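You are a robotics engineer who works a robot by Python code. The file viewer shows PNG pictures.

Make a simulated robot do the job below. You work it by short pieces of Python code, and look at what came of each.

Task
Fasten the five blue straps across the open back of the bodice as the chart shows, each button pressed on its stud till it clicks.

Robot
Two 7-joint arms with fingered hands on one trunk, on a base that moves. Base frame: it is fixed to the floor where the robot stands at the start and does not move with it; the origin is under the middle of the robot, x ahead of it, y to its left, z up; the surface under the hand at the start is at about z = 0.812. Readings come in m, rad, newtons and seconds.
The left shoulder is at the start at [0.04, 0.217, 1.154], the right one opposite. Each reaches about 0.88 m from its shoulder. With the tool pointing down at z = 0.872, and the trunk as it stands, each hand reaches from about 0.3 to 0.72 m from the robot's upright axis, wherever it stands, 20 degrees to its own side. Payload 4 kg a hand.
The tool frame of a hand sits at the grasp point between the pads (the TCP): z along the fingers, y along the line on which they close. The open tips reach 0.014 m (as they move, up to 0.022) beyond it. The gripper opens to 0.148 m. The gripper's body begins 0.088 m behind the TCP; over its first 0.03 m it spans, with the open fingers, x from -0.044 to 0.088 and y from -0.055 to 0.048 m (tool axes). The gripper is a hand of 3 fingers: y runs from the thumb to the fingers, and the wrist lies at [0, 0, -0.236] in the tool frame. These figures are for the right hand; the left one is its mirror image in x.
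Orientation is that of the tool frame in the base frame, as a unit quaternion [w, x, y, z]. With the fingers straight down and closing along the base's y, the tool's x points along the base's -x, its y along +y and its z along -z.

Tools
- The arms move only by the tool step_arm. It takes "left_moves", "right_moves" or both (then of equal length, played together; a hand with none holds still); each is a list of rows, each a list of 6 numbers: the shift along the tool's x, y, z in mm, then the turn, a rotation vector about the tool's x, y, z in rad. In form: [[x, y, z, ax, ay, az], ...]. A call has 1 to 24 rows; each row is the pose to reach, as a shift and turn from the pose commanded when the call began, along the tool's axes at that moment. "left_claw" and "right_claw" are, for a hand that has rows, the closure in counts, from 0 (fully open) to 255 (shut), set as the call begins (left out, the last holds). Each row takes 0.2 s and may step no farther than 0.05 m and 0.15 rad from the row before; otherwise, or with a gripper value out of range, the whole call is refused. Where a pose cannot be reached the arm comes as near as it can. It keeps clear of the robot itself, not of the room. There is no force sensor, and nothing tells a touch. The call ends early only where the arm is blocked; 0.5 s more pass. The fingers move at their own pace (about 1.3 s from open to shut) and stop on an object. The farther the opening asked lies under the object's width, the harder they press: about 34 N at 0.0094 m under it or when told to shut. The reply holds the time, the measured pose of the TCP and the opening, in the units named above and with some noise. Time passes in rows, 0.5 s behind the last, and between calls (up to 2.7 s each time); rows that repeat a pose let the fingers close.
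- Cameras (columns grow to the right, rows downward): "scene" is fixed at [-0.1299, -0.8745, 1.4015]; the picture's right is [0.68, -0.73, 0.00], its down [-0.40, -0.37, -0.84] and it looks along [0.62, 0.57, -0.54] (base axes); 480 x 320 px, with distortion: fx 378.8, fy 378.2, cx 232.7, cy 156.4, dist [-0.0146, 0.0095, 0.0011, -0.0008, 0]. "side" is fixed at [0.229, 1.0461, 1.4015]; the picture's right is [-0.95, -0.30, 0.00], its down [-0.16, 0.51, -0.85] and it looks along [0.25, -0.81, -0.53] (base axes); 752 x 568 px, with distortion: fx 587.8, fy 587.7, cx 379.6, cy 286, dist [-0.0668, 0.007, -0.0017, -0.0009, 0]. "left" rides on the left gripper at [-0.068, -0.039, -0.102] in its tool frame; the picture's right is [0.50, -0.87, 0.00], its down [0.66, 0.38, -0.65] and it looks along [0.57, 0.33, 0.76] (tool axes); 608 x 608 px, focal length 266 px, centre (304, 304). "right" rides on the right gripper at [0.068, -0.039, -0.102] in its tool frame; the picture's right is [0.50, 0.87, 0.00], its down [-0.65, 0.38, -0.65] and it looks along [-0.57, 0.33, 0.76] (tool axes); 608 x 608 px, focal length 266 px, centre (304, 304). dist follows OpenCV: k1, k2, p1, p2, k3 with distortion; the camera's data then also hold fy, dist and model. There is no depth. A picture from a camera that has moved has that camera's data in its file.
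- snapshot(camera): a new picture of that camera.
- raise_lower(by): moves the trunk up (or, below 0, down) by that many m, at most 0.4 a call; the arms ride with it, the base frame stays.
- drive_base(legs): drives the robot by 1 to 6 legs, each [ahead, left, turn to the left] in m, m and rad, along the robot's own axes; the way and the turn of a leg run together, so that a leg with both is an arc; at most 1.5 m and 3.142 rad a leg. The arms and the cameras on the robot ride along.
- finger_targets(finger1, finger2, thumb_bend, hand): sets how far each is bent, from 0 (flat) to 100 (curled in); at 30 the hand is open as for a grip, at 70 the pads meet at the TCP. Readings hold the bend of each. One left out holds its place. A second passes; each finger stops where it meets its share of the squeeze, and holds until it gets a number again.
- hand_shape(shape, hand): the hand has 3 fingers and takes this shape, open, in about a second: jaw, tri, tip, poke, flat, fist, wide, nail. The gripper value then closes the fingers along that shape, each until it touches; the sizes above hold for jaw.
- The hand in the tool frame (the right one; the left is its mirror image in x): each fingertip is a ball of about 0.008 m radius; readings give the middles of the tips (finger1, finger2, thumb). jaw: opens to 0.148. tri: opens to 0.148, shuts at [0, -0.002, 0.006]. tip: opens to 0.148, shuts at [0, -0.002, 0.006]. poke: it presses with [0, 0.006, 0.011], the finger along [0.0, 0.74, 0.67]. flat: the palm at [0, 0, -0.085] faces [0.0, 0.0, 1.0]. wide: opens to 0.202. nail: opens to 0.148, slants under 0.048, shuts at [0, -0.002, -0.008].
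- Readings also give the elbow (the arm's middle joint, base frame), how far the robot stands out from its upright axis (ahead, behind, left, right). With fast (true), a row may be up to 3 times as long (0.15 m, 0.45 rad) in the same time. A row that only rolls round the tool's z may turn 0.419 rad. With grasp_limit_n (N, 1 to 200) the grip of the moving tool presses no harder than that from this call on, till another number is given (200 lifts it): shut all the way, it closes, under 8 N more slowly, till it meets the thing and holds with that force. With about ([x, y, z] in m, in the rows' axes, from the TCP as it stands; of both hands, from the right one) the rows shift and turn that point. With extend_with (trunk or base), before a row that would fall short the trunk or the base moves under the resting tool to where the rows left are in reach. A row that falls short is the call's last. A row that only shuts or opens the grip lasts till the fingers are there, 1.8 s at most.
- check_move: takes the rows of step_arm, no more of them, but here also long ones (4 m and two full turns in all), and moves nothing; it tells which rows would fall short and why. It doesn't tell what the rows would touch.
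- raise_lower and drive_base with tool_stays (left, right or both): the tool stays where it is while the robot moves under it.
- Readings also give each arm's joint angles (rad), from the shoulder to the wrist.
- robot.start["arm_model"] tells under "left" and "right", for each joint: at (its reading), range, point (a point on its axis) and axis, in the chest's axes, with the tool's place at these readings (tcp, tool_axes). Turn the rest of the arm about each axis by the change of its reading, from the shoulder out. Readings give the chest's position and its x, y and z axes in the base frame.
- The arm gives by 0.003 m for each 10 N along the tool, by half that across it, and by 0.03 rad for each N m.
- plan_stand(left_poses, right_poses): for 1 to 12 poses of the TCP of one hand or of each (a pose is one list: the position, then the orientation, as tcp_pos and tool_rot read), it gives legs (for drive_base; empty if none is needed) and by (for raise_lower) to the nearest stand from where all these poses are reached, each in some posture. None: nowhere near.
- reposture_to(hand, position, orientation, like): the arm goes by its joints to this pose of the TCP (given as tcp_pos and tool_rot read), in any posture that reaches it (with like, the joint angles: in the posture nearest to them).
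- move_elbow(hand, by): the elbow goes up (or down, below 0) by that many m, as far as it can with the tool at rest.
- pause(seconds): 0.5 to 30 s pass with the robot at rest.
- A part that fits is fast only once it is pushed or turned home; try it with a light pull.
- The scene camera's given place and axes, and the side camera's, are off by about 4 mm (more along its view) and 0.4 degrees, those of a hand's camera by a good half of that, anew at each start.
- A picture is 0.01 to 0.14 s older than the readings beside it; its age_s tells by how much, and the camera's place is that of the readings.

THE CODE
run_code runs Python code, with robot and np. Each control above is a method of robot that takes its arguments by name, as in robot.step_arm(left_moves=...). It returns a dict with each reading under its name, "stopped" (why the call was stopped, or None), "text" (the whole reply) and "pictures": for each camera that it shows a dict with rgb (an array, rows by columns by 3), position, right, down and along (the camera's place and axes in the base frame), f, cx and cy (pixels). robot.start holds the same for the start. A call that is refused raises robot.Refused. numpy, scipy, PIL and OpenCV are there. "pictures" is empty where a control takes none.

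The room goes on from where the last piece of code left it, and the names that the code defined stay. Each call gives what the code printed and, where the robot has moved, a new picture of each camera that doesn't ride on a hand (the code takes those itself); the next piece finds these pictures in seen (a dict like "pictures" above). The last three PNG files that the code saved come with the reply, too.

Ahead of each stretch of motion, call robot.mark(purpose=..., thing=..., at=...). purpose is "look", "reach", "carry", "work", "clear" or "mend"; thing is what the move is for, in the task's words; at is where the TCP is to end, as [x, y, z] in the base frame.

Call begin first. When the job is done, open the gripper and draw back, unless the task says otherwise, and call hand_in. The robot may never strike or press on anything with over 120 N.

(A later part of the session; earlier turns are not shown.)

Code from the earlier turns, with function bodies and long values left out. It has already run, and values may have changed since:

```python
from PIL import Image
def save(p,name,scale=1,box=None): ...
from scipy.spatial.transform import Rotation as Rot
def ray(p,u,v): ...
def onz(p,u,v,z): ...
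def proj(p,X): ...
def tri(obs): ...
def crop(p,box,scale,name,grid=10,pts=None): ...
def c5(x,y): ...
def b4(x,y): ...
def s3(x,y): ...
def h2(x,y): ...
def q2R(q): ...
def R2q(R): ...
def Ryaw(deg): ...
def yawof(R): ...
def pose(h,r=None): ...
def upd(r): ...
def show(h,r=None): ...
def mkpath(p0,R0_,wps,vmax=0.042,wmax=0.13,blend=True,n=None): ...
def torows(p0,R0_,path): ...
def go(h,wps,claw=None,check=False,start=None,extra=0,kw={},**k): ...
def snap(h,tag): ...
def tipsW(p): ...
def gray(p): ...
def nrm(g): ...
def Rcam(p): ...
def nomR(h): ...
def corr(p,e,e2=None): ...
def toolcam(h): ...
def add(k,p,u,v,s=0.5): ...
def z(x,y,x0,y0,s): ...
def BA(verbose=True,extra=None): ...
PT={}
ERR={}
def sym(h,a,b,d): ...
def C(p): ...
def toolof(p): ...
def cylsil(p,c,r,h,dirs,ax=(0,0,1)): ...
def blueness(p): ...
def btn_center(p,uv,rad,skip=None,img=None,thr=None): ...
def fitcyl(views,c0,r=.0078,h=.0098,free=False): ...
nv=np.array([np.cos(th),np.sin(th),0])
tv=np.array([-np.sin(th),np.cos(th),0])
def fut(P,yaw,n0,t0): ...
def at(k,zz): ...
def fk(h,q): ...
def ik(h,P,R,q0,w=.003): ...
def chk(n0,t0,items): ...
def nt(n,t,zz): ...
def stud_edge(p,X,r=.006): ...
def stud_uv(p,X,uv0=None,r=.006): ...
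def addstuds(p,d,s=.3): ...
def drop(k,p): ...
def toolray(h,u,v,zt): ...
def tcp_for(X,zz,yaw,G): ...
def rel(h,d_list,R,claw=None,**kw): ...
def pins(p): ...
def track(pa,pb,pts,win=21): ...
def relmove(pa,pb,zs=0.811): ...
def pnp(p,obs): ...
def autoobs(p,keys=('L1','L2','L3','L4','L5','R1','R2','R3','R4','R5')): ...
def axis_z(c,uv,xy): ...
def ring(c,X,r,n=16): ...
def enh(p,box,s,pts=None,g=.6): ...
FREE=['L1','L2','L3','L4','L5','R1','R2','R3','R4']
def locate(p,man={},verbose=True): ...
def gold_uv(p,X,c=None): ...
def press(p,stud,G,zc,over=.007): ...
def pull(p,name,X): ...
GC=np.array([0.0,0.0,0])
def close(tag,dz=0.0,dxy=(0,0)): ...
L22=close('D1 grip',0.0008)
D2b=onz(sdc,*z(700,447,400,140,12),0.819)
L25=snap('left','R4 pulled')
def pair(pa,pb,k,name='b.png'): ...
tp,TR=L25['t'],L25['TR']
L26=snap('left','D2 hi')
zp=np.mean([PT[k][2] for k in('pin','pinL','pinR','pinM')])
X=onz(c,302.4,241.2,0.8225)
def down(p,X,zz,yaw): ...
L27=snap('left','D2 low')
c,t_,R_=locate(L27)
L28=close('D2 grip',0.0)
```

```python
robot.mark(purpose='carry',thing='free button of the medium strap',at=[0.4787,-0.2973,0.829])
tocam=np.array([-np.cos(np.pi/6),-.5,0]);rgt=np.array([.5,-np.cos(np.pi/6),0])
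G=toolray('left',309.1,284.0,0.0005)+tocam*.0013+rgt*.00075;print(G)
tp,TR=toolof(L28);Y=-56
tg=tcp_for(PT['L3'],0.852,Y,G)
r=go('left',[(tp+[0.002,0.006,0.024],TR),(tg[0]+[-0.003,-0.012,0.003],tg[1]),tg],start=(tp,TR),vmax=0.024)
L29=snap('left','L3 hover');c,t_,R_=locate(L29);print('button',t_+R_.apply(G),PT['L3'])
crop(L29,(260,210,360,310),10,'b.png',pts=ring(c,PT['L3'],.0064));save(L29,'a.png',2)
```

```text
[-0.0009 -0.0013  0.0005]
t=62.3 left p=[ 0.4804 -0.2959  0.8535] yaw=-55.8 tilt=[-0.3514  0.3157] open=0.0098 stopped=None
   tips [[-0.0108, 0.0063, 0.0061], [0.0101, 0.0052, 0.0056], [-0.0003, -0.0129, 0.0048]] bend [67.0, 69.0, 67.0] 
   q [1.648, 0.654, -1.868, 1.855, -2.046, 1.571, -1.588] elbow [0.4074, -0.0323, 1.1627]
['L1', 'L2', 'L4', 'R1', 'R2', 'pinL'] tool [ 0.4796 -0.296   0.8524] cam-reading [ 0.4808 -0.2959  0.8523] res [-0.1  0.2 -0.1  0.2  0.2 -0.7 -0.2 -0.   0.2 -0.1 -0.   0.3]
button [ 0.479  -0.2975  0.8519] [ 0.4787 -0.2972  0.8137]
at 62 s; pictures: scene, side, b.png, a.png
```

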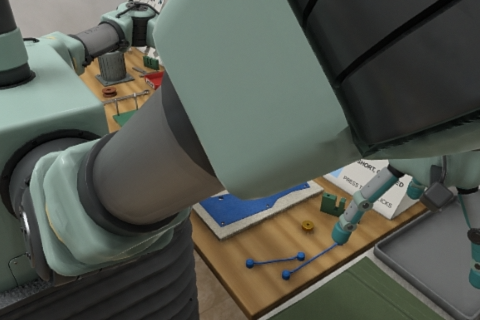

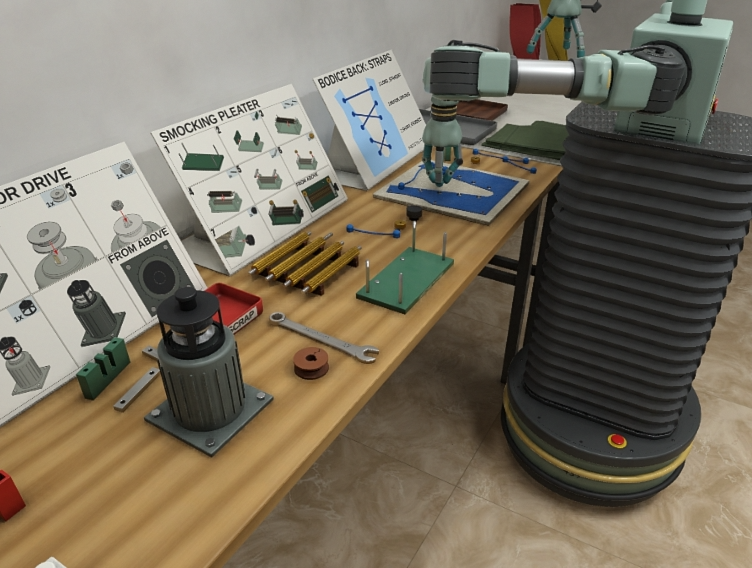

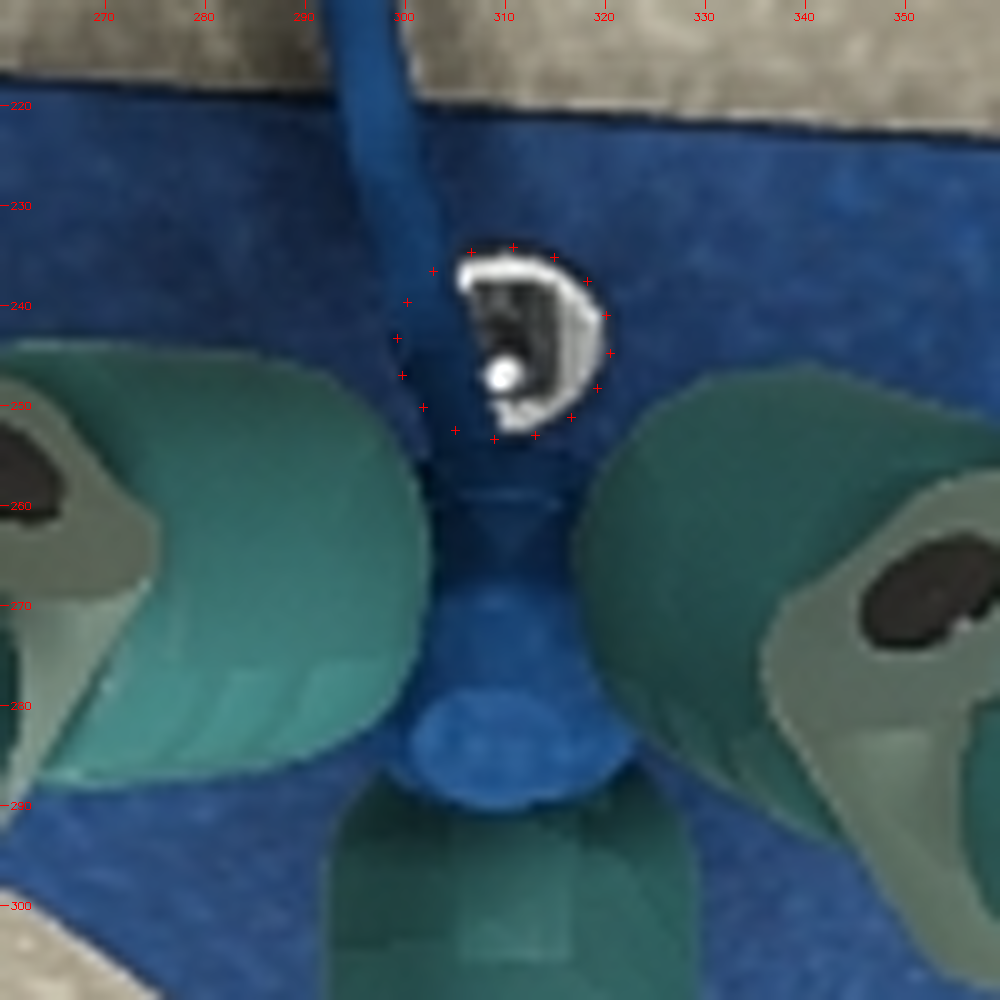

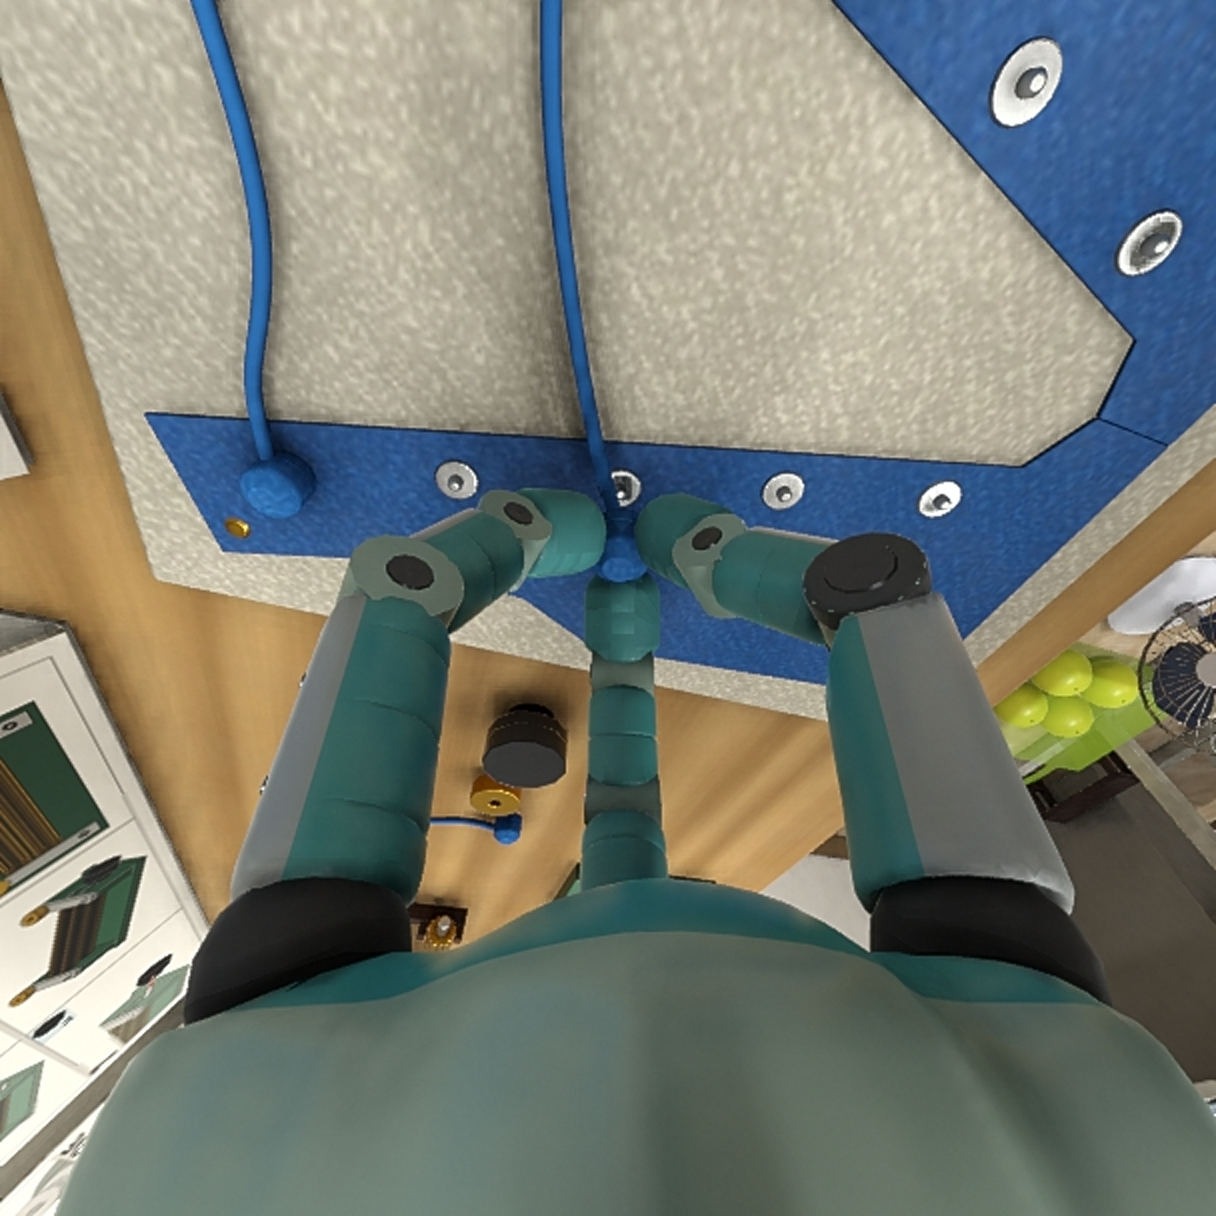

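```python
robot.mark(purpose='work',thing='button of the medium strap onto the third left stud',at=[0.4793,-0.2957,0.829])
press(L29,'L3',G,0.8295)
L30=snap('left','L3 pressed');FREE.remove('L3');c,t_,R_=locate(L30);print('button',t_+R_.apply(G))
pull(L30,'third left stud',PT['L3'])
L31=snap('left','L3 pulled');c2,t2,R2=locate(L31)
pair(L30,L31,'L3')
```

```text
correction [-0.3406  0.2372  0.    ] drop 0.02289744322014886
t=64.2 left p=[ 0.4797 -0.2964  0.83  ] yaw=-55.8 tilt=[0.1072 0.2025] open=0.0103 stopped=None
   tips [[-0.0108, 0.0063, 0.0061], [0.0091, 0.0048, 0.0049], [0.0002, -0.013, 0.0054]] bend [67.0, 69.0, 67.0] 
   q [1.597, 0.649, -1.878, 1.841, -2.079, 1.529, -1.567] elbow [0.4105, -0.035, 1.1474]
['L1', 'R2', 'pinL'] tool [ 0.4792 -0.2964  0.8286] cam-reading [ 0.4783 -0.2976  0.8283] res [-0.1  0.1  0.  -0.1  0.1 -0. ]
button [ 0.4786 -0.2979  0.8281]
t=65.7 left p=[ 0.4796 -0.294   0.8368] yaw=-55.9 tilt=[-0.0949  0.31  ] open=0.0082 stopped=None
   tips [[-0.0125, 0.0076, 0.0078], [0.0091, 0.0048, 0.0049], [0.0, -0.0136, 0.0063]] bend [66.0, 69.0, 67.0] 
   q [1.614, 0.654, -1.878, 1.85, -2.068, 1.541, -1.574] elbow [0.4091, -0.0342, 1.1504]
['L1', 'L2', 'L4', 'R2', 'pinL'] tool [ 0.4794 -0.2949  0.8356] cam-reading [ 0.4789 -0.294   0.8357] res [-0.1  0.1  0.   0.  -0.1 -0.9  0.  -0.   0.1  0.3]
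at 66 s; pictures: scene, side, b.png
```

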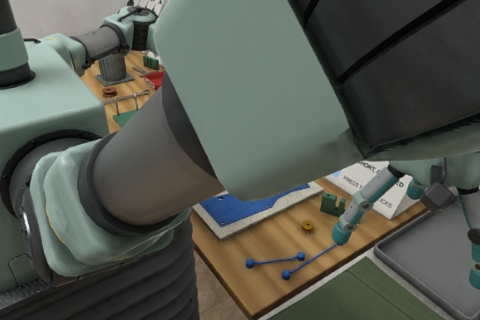

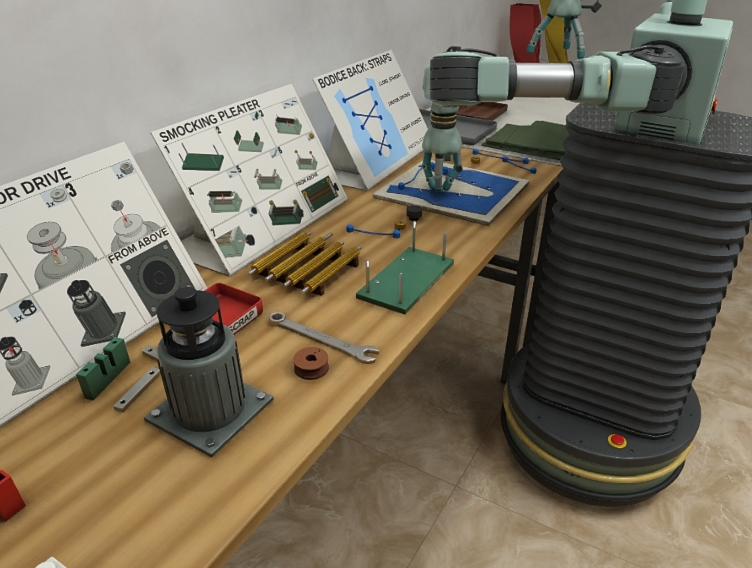

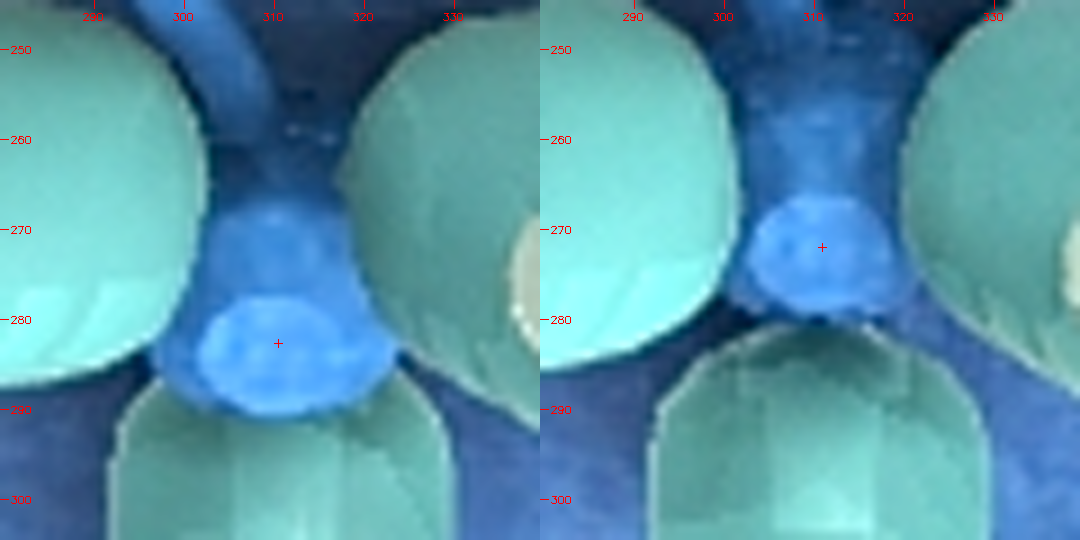

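```python
def mkpath2(p0,R0_,wps,vmax=0.036,wmax=0.13,T=4.0):
    P=np.array([p0]+[w[0] for w in wps],float);yw=np.array([yawof(R0_)]+[yawof(w[1]) for w in wps]);yw=np.degrees(np.unwrap(np.radians(yw)))
    cost=np.maximum(np.linalg.norm(np.diff(P,axis=0),axis=1)/vmax,abs(np.radians(np.diff(yw)))/wmax)+1e-6
    s=np.r_[0,np.cumsum(cost)];N=int(np.ceil(s[-1]+T-0.2));s*=(N-T)/s[-1]
    out=[];tilt=R0_*Ryaw(yw[0]).inv()
    for i in range(1,N+1):
        u=np.linspace(i-T,i,41)
        p=np.array([np.interp(u,s,P[:,k]).mean() for k in range(3)]);y=np.interp(u,s,yw).mean()
        out.append((p,Rot.from_rotvec(tilt.as_rotvec()*max(0,1-i/4))*Ryaw(y)))
    return out
def go2(wps,start,claw=None,check=False,kw={},**k):
    path=mkpath2(*start,wps,**k);rows=torows(*start,path)
    if check:
        print(len(rows),robot.check_move(left_moves=rows)['text'].split('\nleft fingertips')[0]);return path
    a=dict(left_moves=rows,**kw)
    if claw is not None:a['left_claw']=claw
    r=upd(robot.step_arm(**a));show('left');return r
print(PT['B1'],PT['B2'],PT['A1'],PT['A2'])
robot.mark(purpose='reach',thing='button of the second medium blue strap',at=[0.294,-0.616,0.816])
st=(L31['t'],L31['TR'])
wps=[(st[0]+[-0.002,-0.004,0.045],Ryaw(-54)),(at('B1',0.885)+[0.015,0.03,0],Ryaw(8)),(at('B1',0.86),Ryaw(12))]
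go2(wps,st,check=True,T=2.5,vmax=0.042)
r=go2(wps,st,claw=204,T=2.5,vmax=0.042,kw=dict(grasp_limit_n=20))
L32=snap('left','B1 hi');print(toolof(L32)[0])
crop(L32,(260,190,360,290),10,'b.png',pts=[proj(C(L32),PT['B1'])]);save(L32,'a.png',2)
```

```text
[ 0.2929 -0.6155  0.8032] [ 0.4435 -0.6467  0.8042] [ 0.2667 -0.5455  0.8031] [ 0.3527 -0.6096  0.803 ]
13 every row is in reach
t=68.9 left p=[ 0.294  -0.6139  0.8644] yaw=12.1 tilt=[ 0.012 -0.114] open=0.0292 stopped=None
   tips [[-0.0195, 0.0106, 0.0051], [0.0202, 0.0108, 0.0056], [0.0006, -0.0236, 0.0058]] bend [62.0, 62.0, 62.0] 
   q [1.464, -0.225, -1.613, 1.536, -2.276, 1.876, 0.033] elbow [0.3757, -0.3424, 1.1141]
[ 0.2945 -0.6163  0.8623]
at 69 s; pictures: scene, side, b.png, a.png
```

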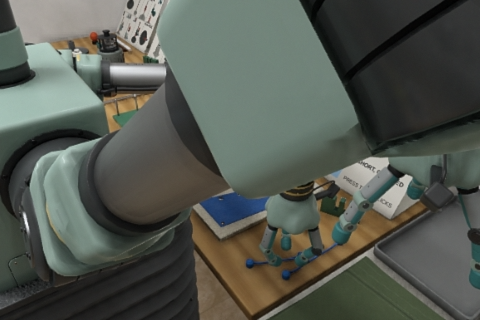

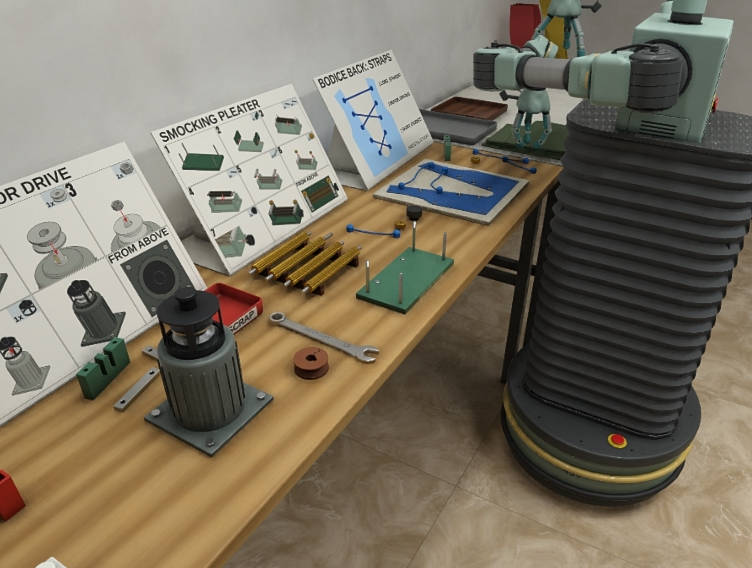

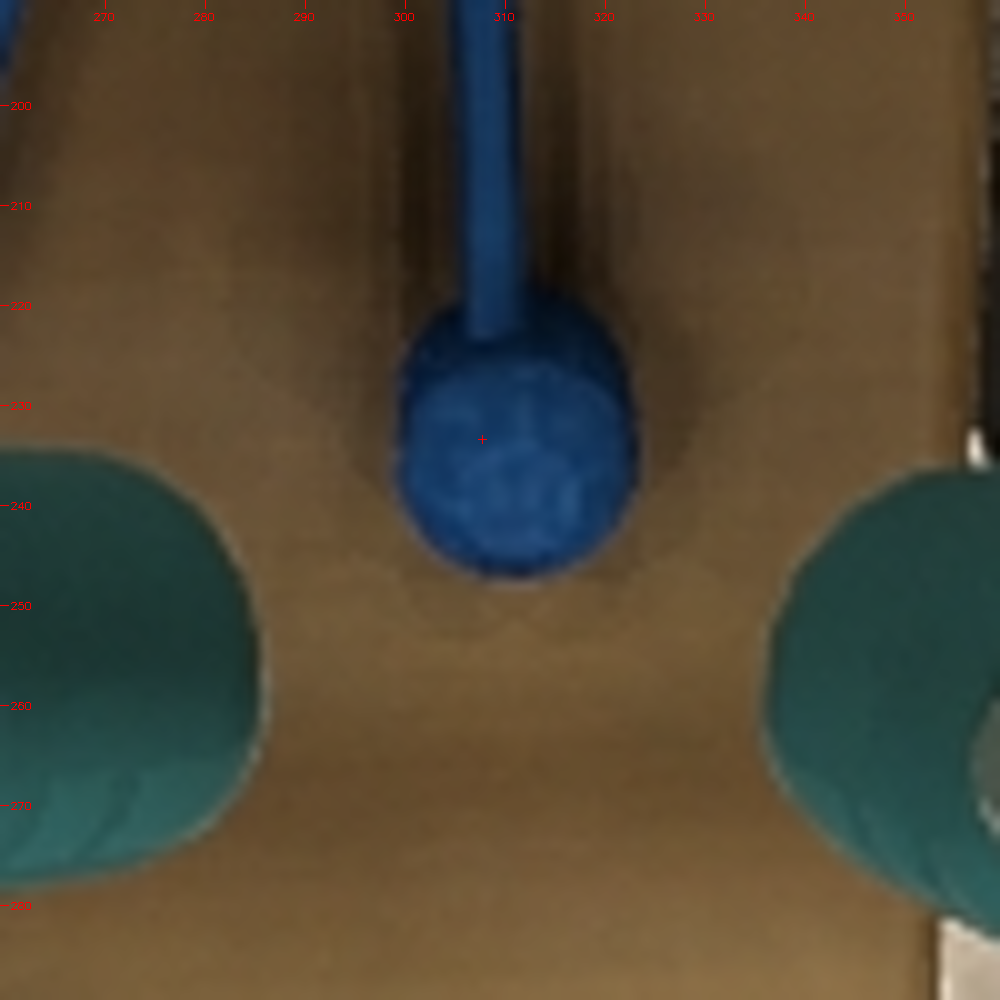

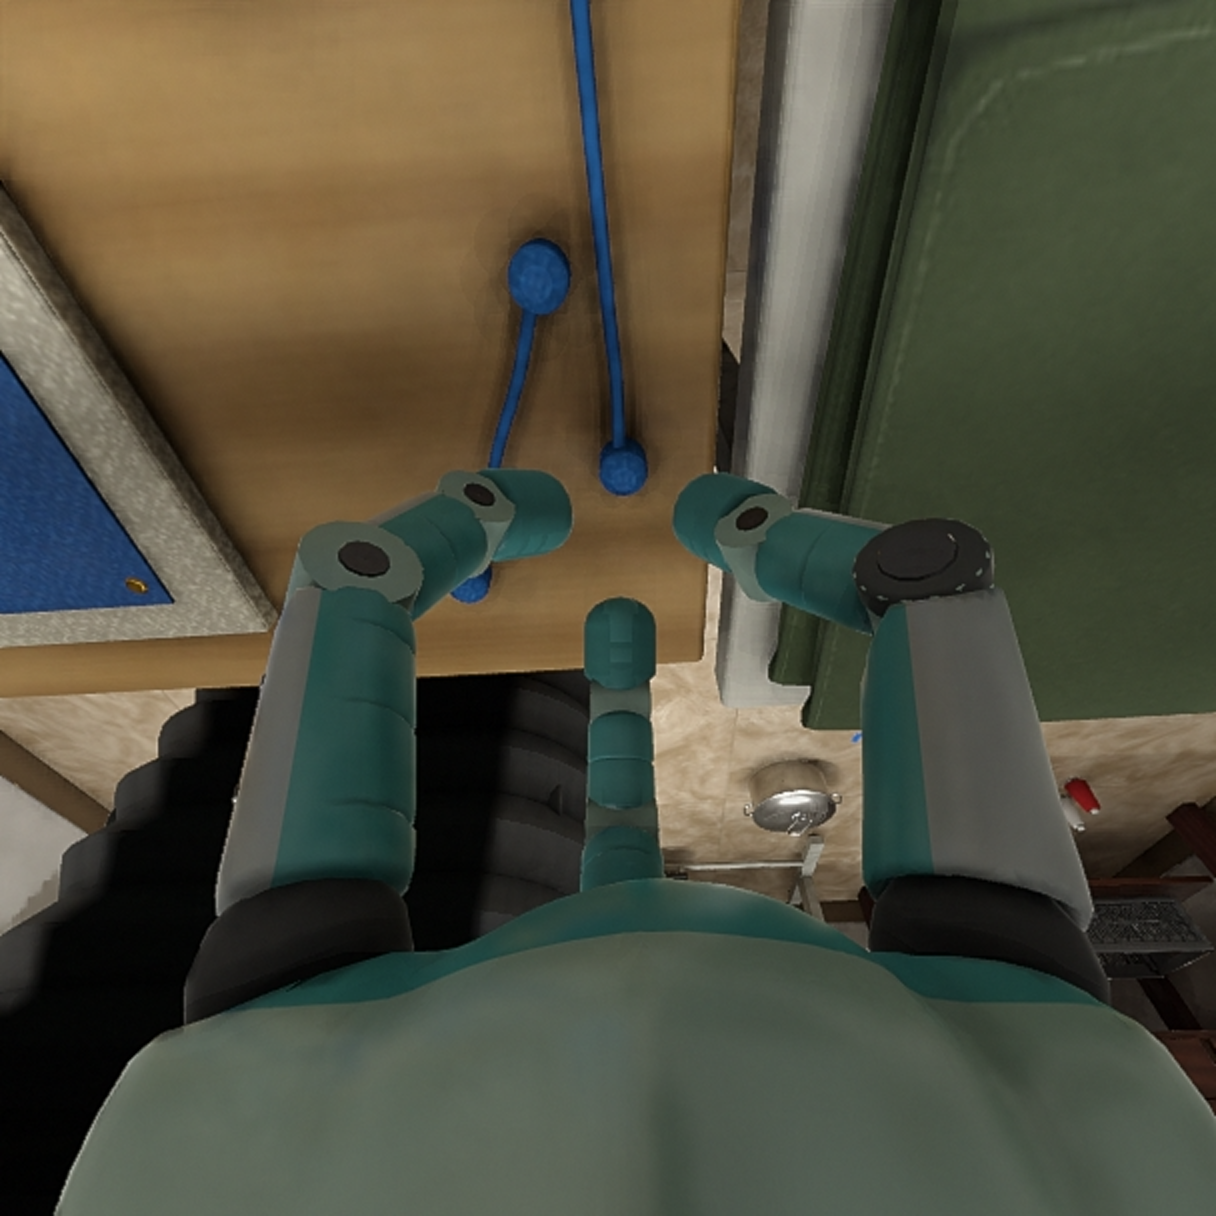

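```python
X=onz(C(L32),311.3,235.8,0.8098);print(X,'A2',onz(C(L32),*h2(539,279),.8098))
down(L32,X,0.8140,12)
L33=snap('left','B1 low');print(toolof(L33)[0]);print(tri([(C(L32),311.3,235.8),(C(L33),309.8,279)]))
crop(L33,(260,230,360,330),10,'b.png',pts=[proj(C(L33),X)])
```

```text
[ 0.2938 -0.6181  0.8098] A2 [ 0.3515 -0.613   0.8098]
t=70.7 left p=[ 0.2926 -0.6151  0.8153] yaw=12.1 tilt=[0.114 0.012] open=0.0294 stopped=None
   tips [[-0.0195, 0.0106, 0.0051], [0.0191, 0.0107, 0.0061], [0.0006, -0.0236, 0.0058]] bend [62.0, 62.0, 62.0] 
   q [1.379, -0.234, -1.679, 1.494, -2.32, 1.803, 0.047] elbow [0.3711, -0.3472, 1.0807]
[ 0.2932 -0.616   0.8143]
(array([ 0.2965, -0.6181,  0.8148]), [array([-1.2, -0. ]), array([1.6, 0.1])])
at 71 s; pictures: scene, side, b.png
```

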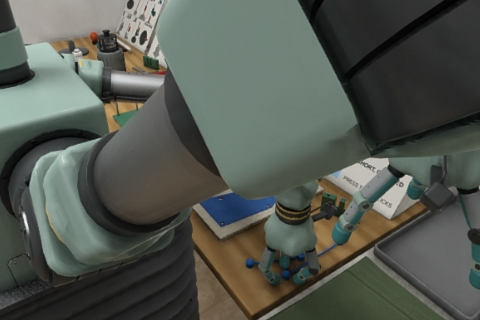

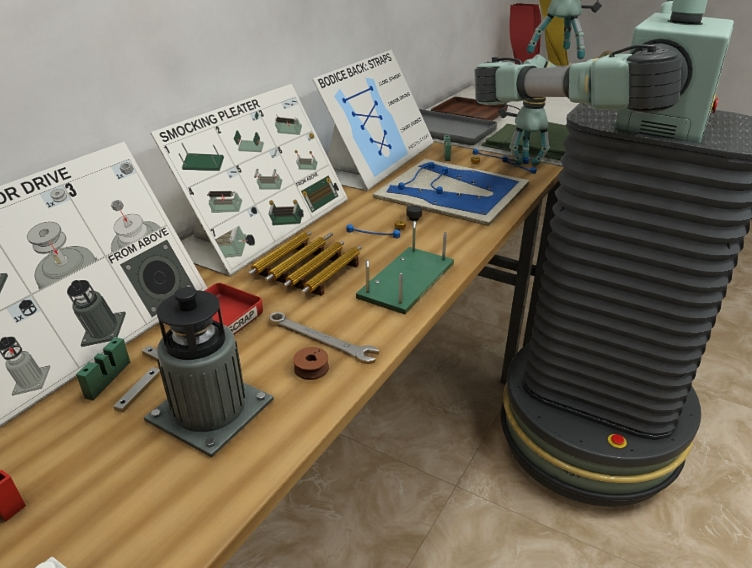

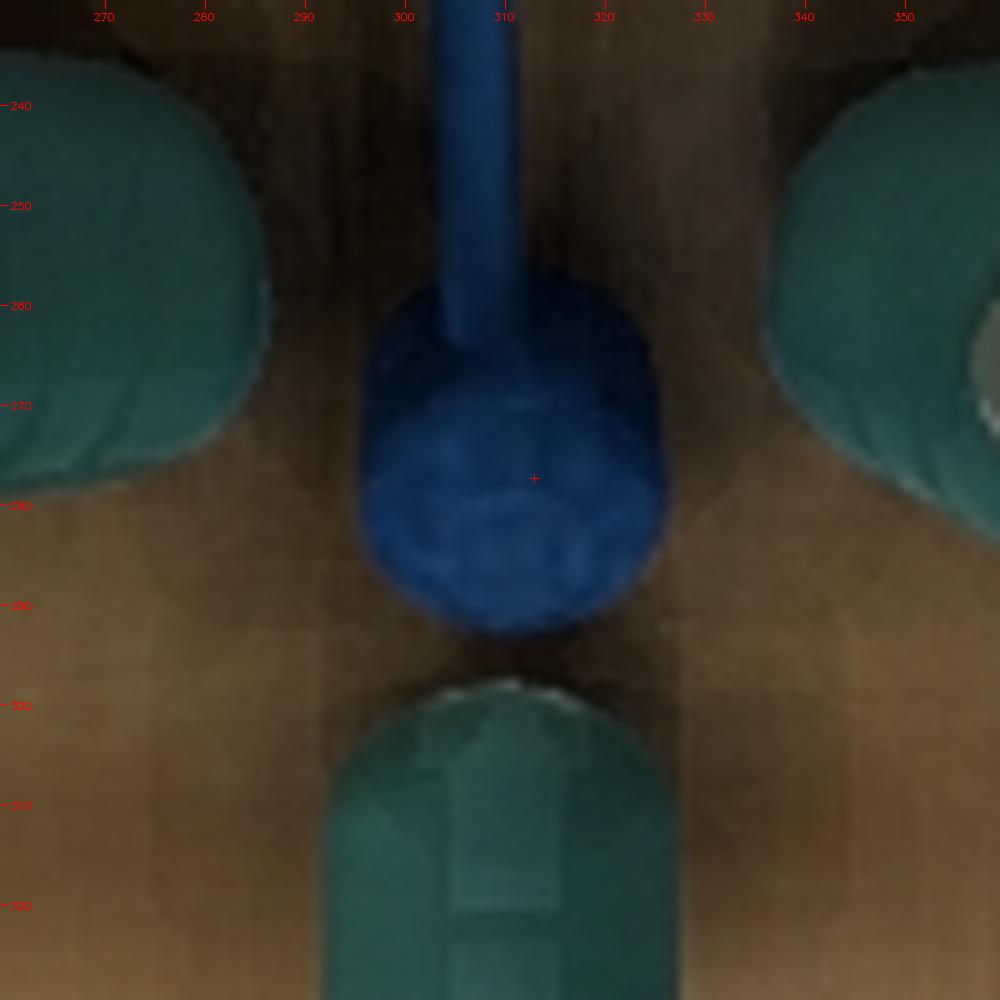

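```python
L34=close('B1 grip',0.0012)
Image.fromarray(np.hstack([enh(p,(280,245,340,305),10,g=.8) for p in (L34,L22)])).save('b.png')
st=toolof(L34);land=nt(0.50,-0.247,0);Y=2
wps=[(st[0]+[0.004,0,0.04],Ryaw(12)),([0.335,-0.624,0.915],Ryaw(12)),([0.395,-0.632,0.965],Ryaw(10)),([0.41,-0.60,1.0],Ryaw(8)),(land+[0,0,1.015],Ryaw(4)),(land+[0,0,0.945],Ryaw(Y)),(at('L4',0.88)+[-0.008,-0.005,0],Ryaw(Y)),tcp_for(PT['L4'],0.852,Y,GC)]
path=go2(wps,st,check=True,vmax=0.037)
print(np.array([p for p,_ in path]))
```

```text
t=71.6 left p=[ 0.2945 -0.6174  0.8154] yaw=12.1 tilt=[0. 0.] open=0.0084 stopped=None
   tips [[-0.0124, 0.0076, 0.0068], [0.0132, 0.007, 0.0075], [-0.0004, -0.0135, 0.0076]] bend [66.0, 66.0, 68.0] 
   q [1.381, -0.234, -1.679, 1.492, -2.32, 1.803, 0.045] elbow [0.3727, -0.3496, 1.0818]
[ 0.2934 -0.6163  0.8156]
23 every row is in reach
[[ 0.2939 -0.6163  0.8205]
 [ 0.2971 -0.6168  0.8339]
 [ 0.3052 -0.6182  0.8548]
 [ 0.3193 -0.6206  0.8824]
 [ 0.3399 -0.624   0.9117]
 [ 0.3632 -0.6247  0.9385]
 [ 0.384  -0.618   0.9629]
 [ 0.4    -0.6016  0.9815]
 [ 0.4099 -0.5752  0.9949]
 [ 0.4153 -0.5413  1.0029]
 [ 0.419  -0.5047  1.0057]
 [ 0.4225 -0.4677  1.008 ]
 [ 0.4259 -0.4307  1.0102]
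 [ 0.4291 -0.3973  1.0086]
 [ 0.4314 -0.3728  0.9974]
 [ 0.4362 -0.3555  0.9787]
 [ 0.4468 -0.3434  0.9544]
 [ 0.4633 -0.3338  0.9276]
 [ 0.485  -0.3213  0.9035]
 [ 0.505  -0.3097  0.8828]
 [ 0.5186 -0.3019  0.8672]
 [ 0.5255 -0.2978  0.8566]
 [ 0.527  -0.2969  0.852 ]]
at 72 s; pictures: scene, side, b.png
```

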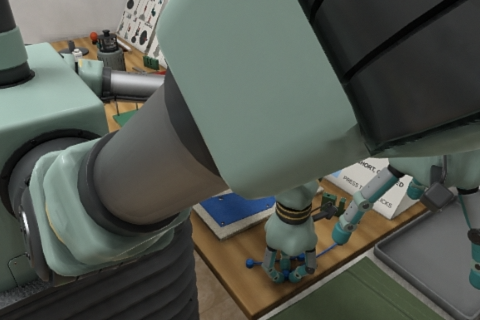

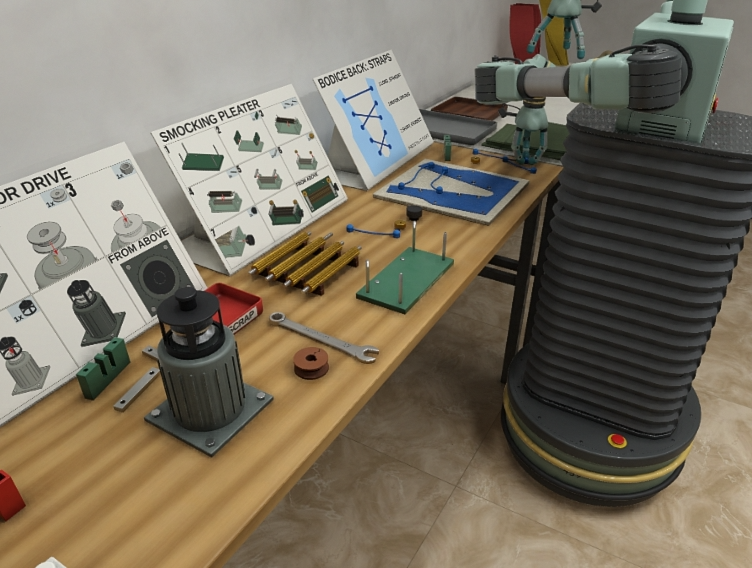

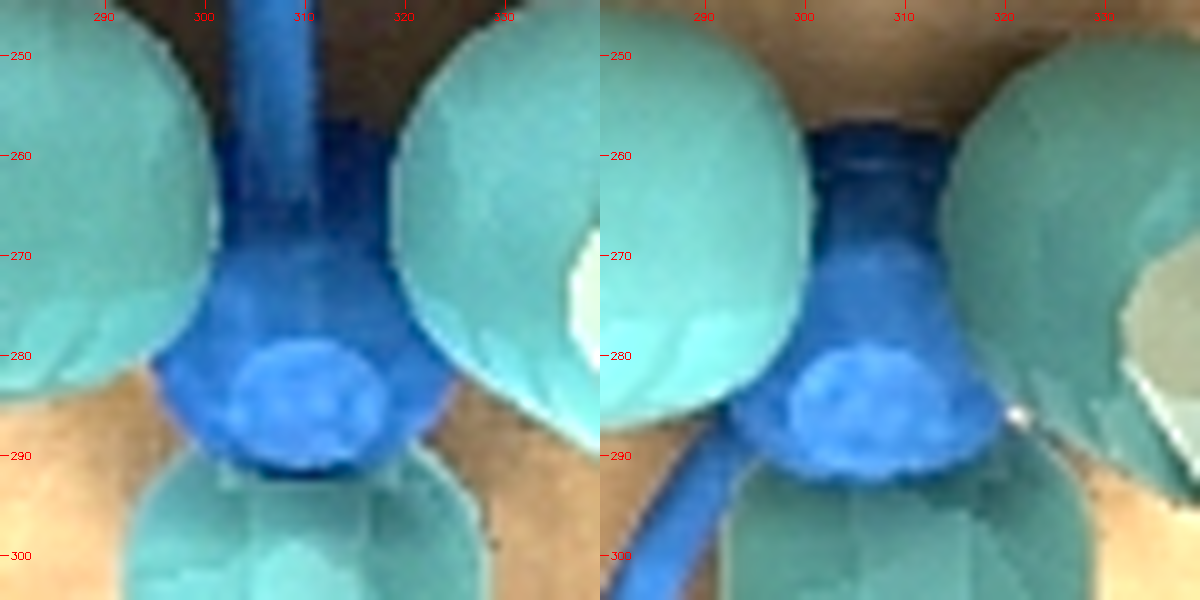

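```python
robot.mark(purpose='carry',thing='second medium blue strap',at=[0.527,-0.297,0.829])
G=toolray('left',310.3,284.8,0.0)
wps[-1]=tcp_for(PT['L4'],0.852,Y,G)
r=go2(wps,st,vmax=0.037)
L35=snap('left','L4 hover');c,t_,R_=locate(L35)
crop(L35,(260,210,360,310),10,'b.png',pts=ring(c,PT['L4'],.0064));save(L35,'a.png',2)
s=snap('side','');crop(s,(390,140,510,215),10,'c.png')
```

```text
t=76.8 left p=[ 0.5264 -0.2955  0.8522] yaw=1.8 tilt=[-0.2346  0.34  ] open=0.0126 stopped=None
   tips [[-0.0098, 0.0067, 0.0047], [0.0112, 0.0062, 0.0046], [-0.0007, -0.0127, 0.0044]] bend [68.0, 68.0, 67.0] 
   q [1.517, 0.632, -1.681, 1.662, -2.159, 1.728, -0.803] elbow [0.4102, -0.0443, 1.127]
['L1', 'L2', 'L4', 'R3', 'pinM', 'pinO'] tool [ 0.5253 -0.2959  0.8499] cam-reading [ 0.5248 -0.298   0.8499] res [-0.1 -0.  -0.6  0.1  0.3  0.2 -0.1  0.  -0.1 -0.4  0.4 -0. ]
at 77 s; pictures: scene, side, b.png, a.png, c.png
```

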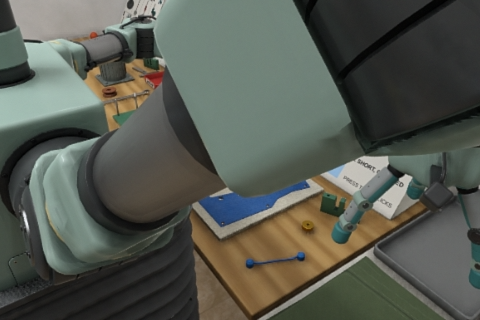

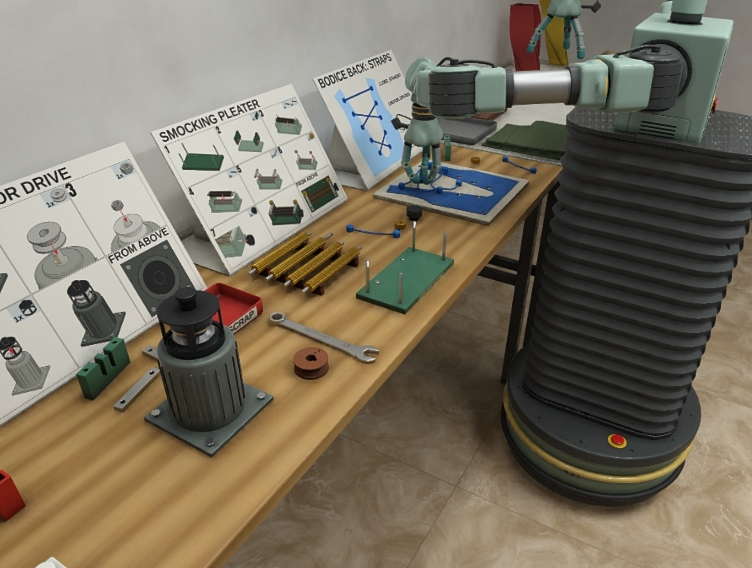

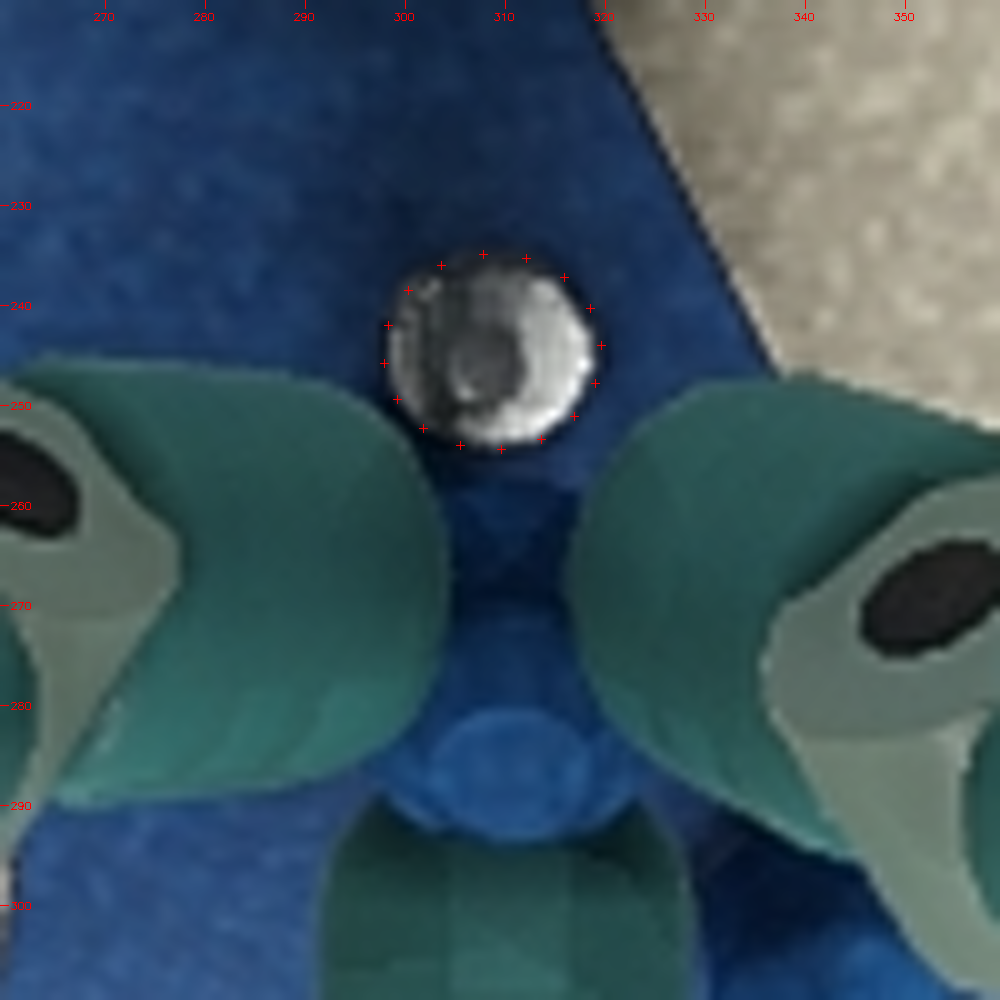

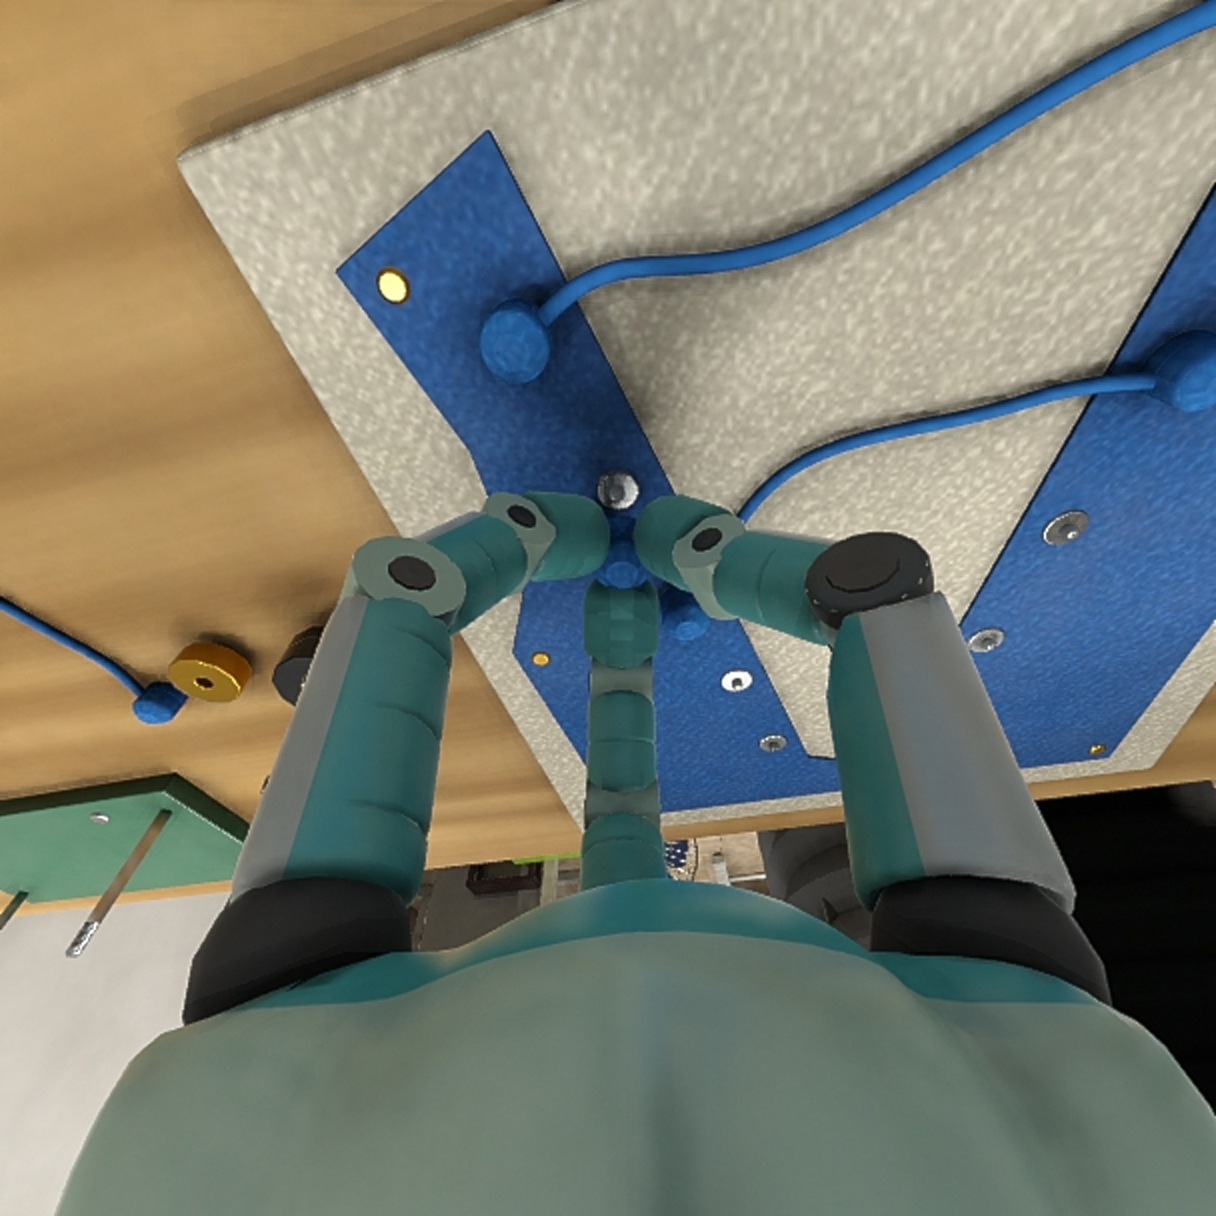

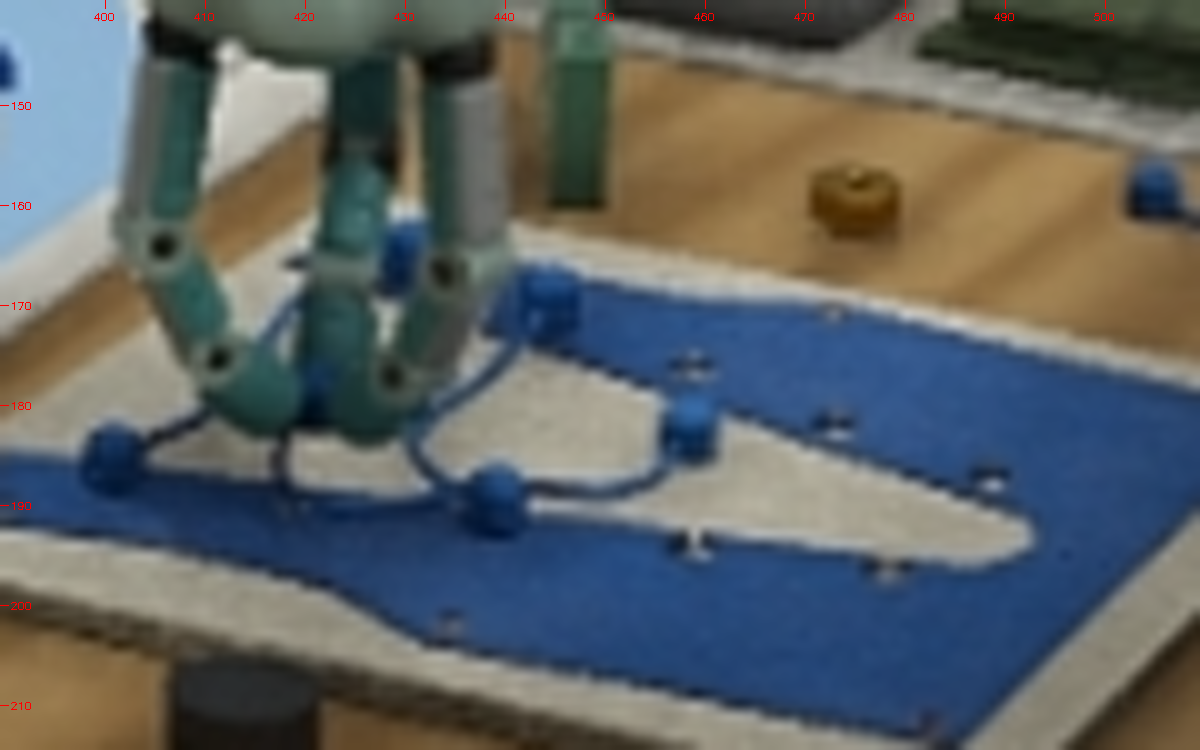

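```python
sdc=corr(s,ERR['side']);B2b=onz(sdc,*z(690,428,390,140,10),0.818);print('free end',B2b,B2b@nv,B2b@tv)
G=toolray('left',310.5,286.7,-0.001);print(G)
robot.mark(purpose='work',thing='button of the second medium strap onto the fourth left stud',at=[0.527,-0.297,0.829])
press(L35,'L4',G,0.829)
L36=snap('left','L4 pressed');FREE.remove('L4');c,t_,R_=locate(L36);print('button',t_+R_.apply(G))
pull(L36,'fourth left stud',PT['L4'])
L37=snap('left','L4 pulled');c2,t2,R2=locate(L37)
pair(L36,L37,'L4');save(L37,'a.png',2)
```

```text
free end [ 0.4417 -0.3617  0.818 ] 0.5104194825983712 -0.25571868815590637
[ 0.0007 -0.0003 -0.001 ]
correction [ 2.3906 -0.6839  0.    ] drop 0.02090914199983218
t=78.5 left p=[ 0.5291 -0.2966  0.8286] yaw=1.9 tilt=[0.1087 0.3456] open=0.0126 stopped=None
   tips [[-0.0104, 0.0071, 0.0051], [0.0112, 0.0062, 0.0046], [-0.0007, -0.0127, 0.0044]] bend [69.0, 68.0, 67.0] 
   q [1.475, 0.618, -1.686, 1.627, -2.176, 1.686, -0.799] elbow [0.4099, -0.0472, 1.1136]
['L1', 'L2', 'R2', 'R3', 'pinM', 'pinO'] tool [ 0.5292 -0.2963  0.8284] cam-reading [ 0.5296 -0.2971  0.8291] res [-0.2  0.  -0.3  0.1  0.3 -0.1 -0.1  0.2  0.1 -0.2  0.1 -0.1]
button [ 0.5285 -0.2966  0.8294]
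t=80.1 left p=[ 0.5287 -0.2971  0.8374] yaw=1.9 tilt=[-0.235   0.3398] open=0.0112 stopped=None
   tips [[-0.0087, 0.0054, 0.0046], [0.0094, 0.0065, 0.0054], [-0.0007, -0.0127, 0.0044]] bend [69.0, 69.0, 67.0] 
   q [1.492, 0.623, -1.686, 1.639, -2.166, 1.702, -0.801] elbow [0.4117, -0.0474, 1.1203]
['L1', 'L2', 'R2', 'R3', 'pinM', 'pinO'] tool [ 0.5283 -0.2963  0.8365] cam-reading [ 0.5284 -0.2974  0.8375] res [-0.   0.  -0.1  0.  -0.  -0.  -0.   0.2  0.  -0.2  0.2 -0. ]
at 80 s; pictures: scene, side, b.png, a.png
```

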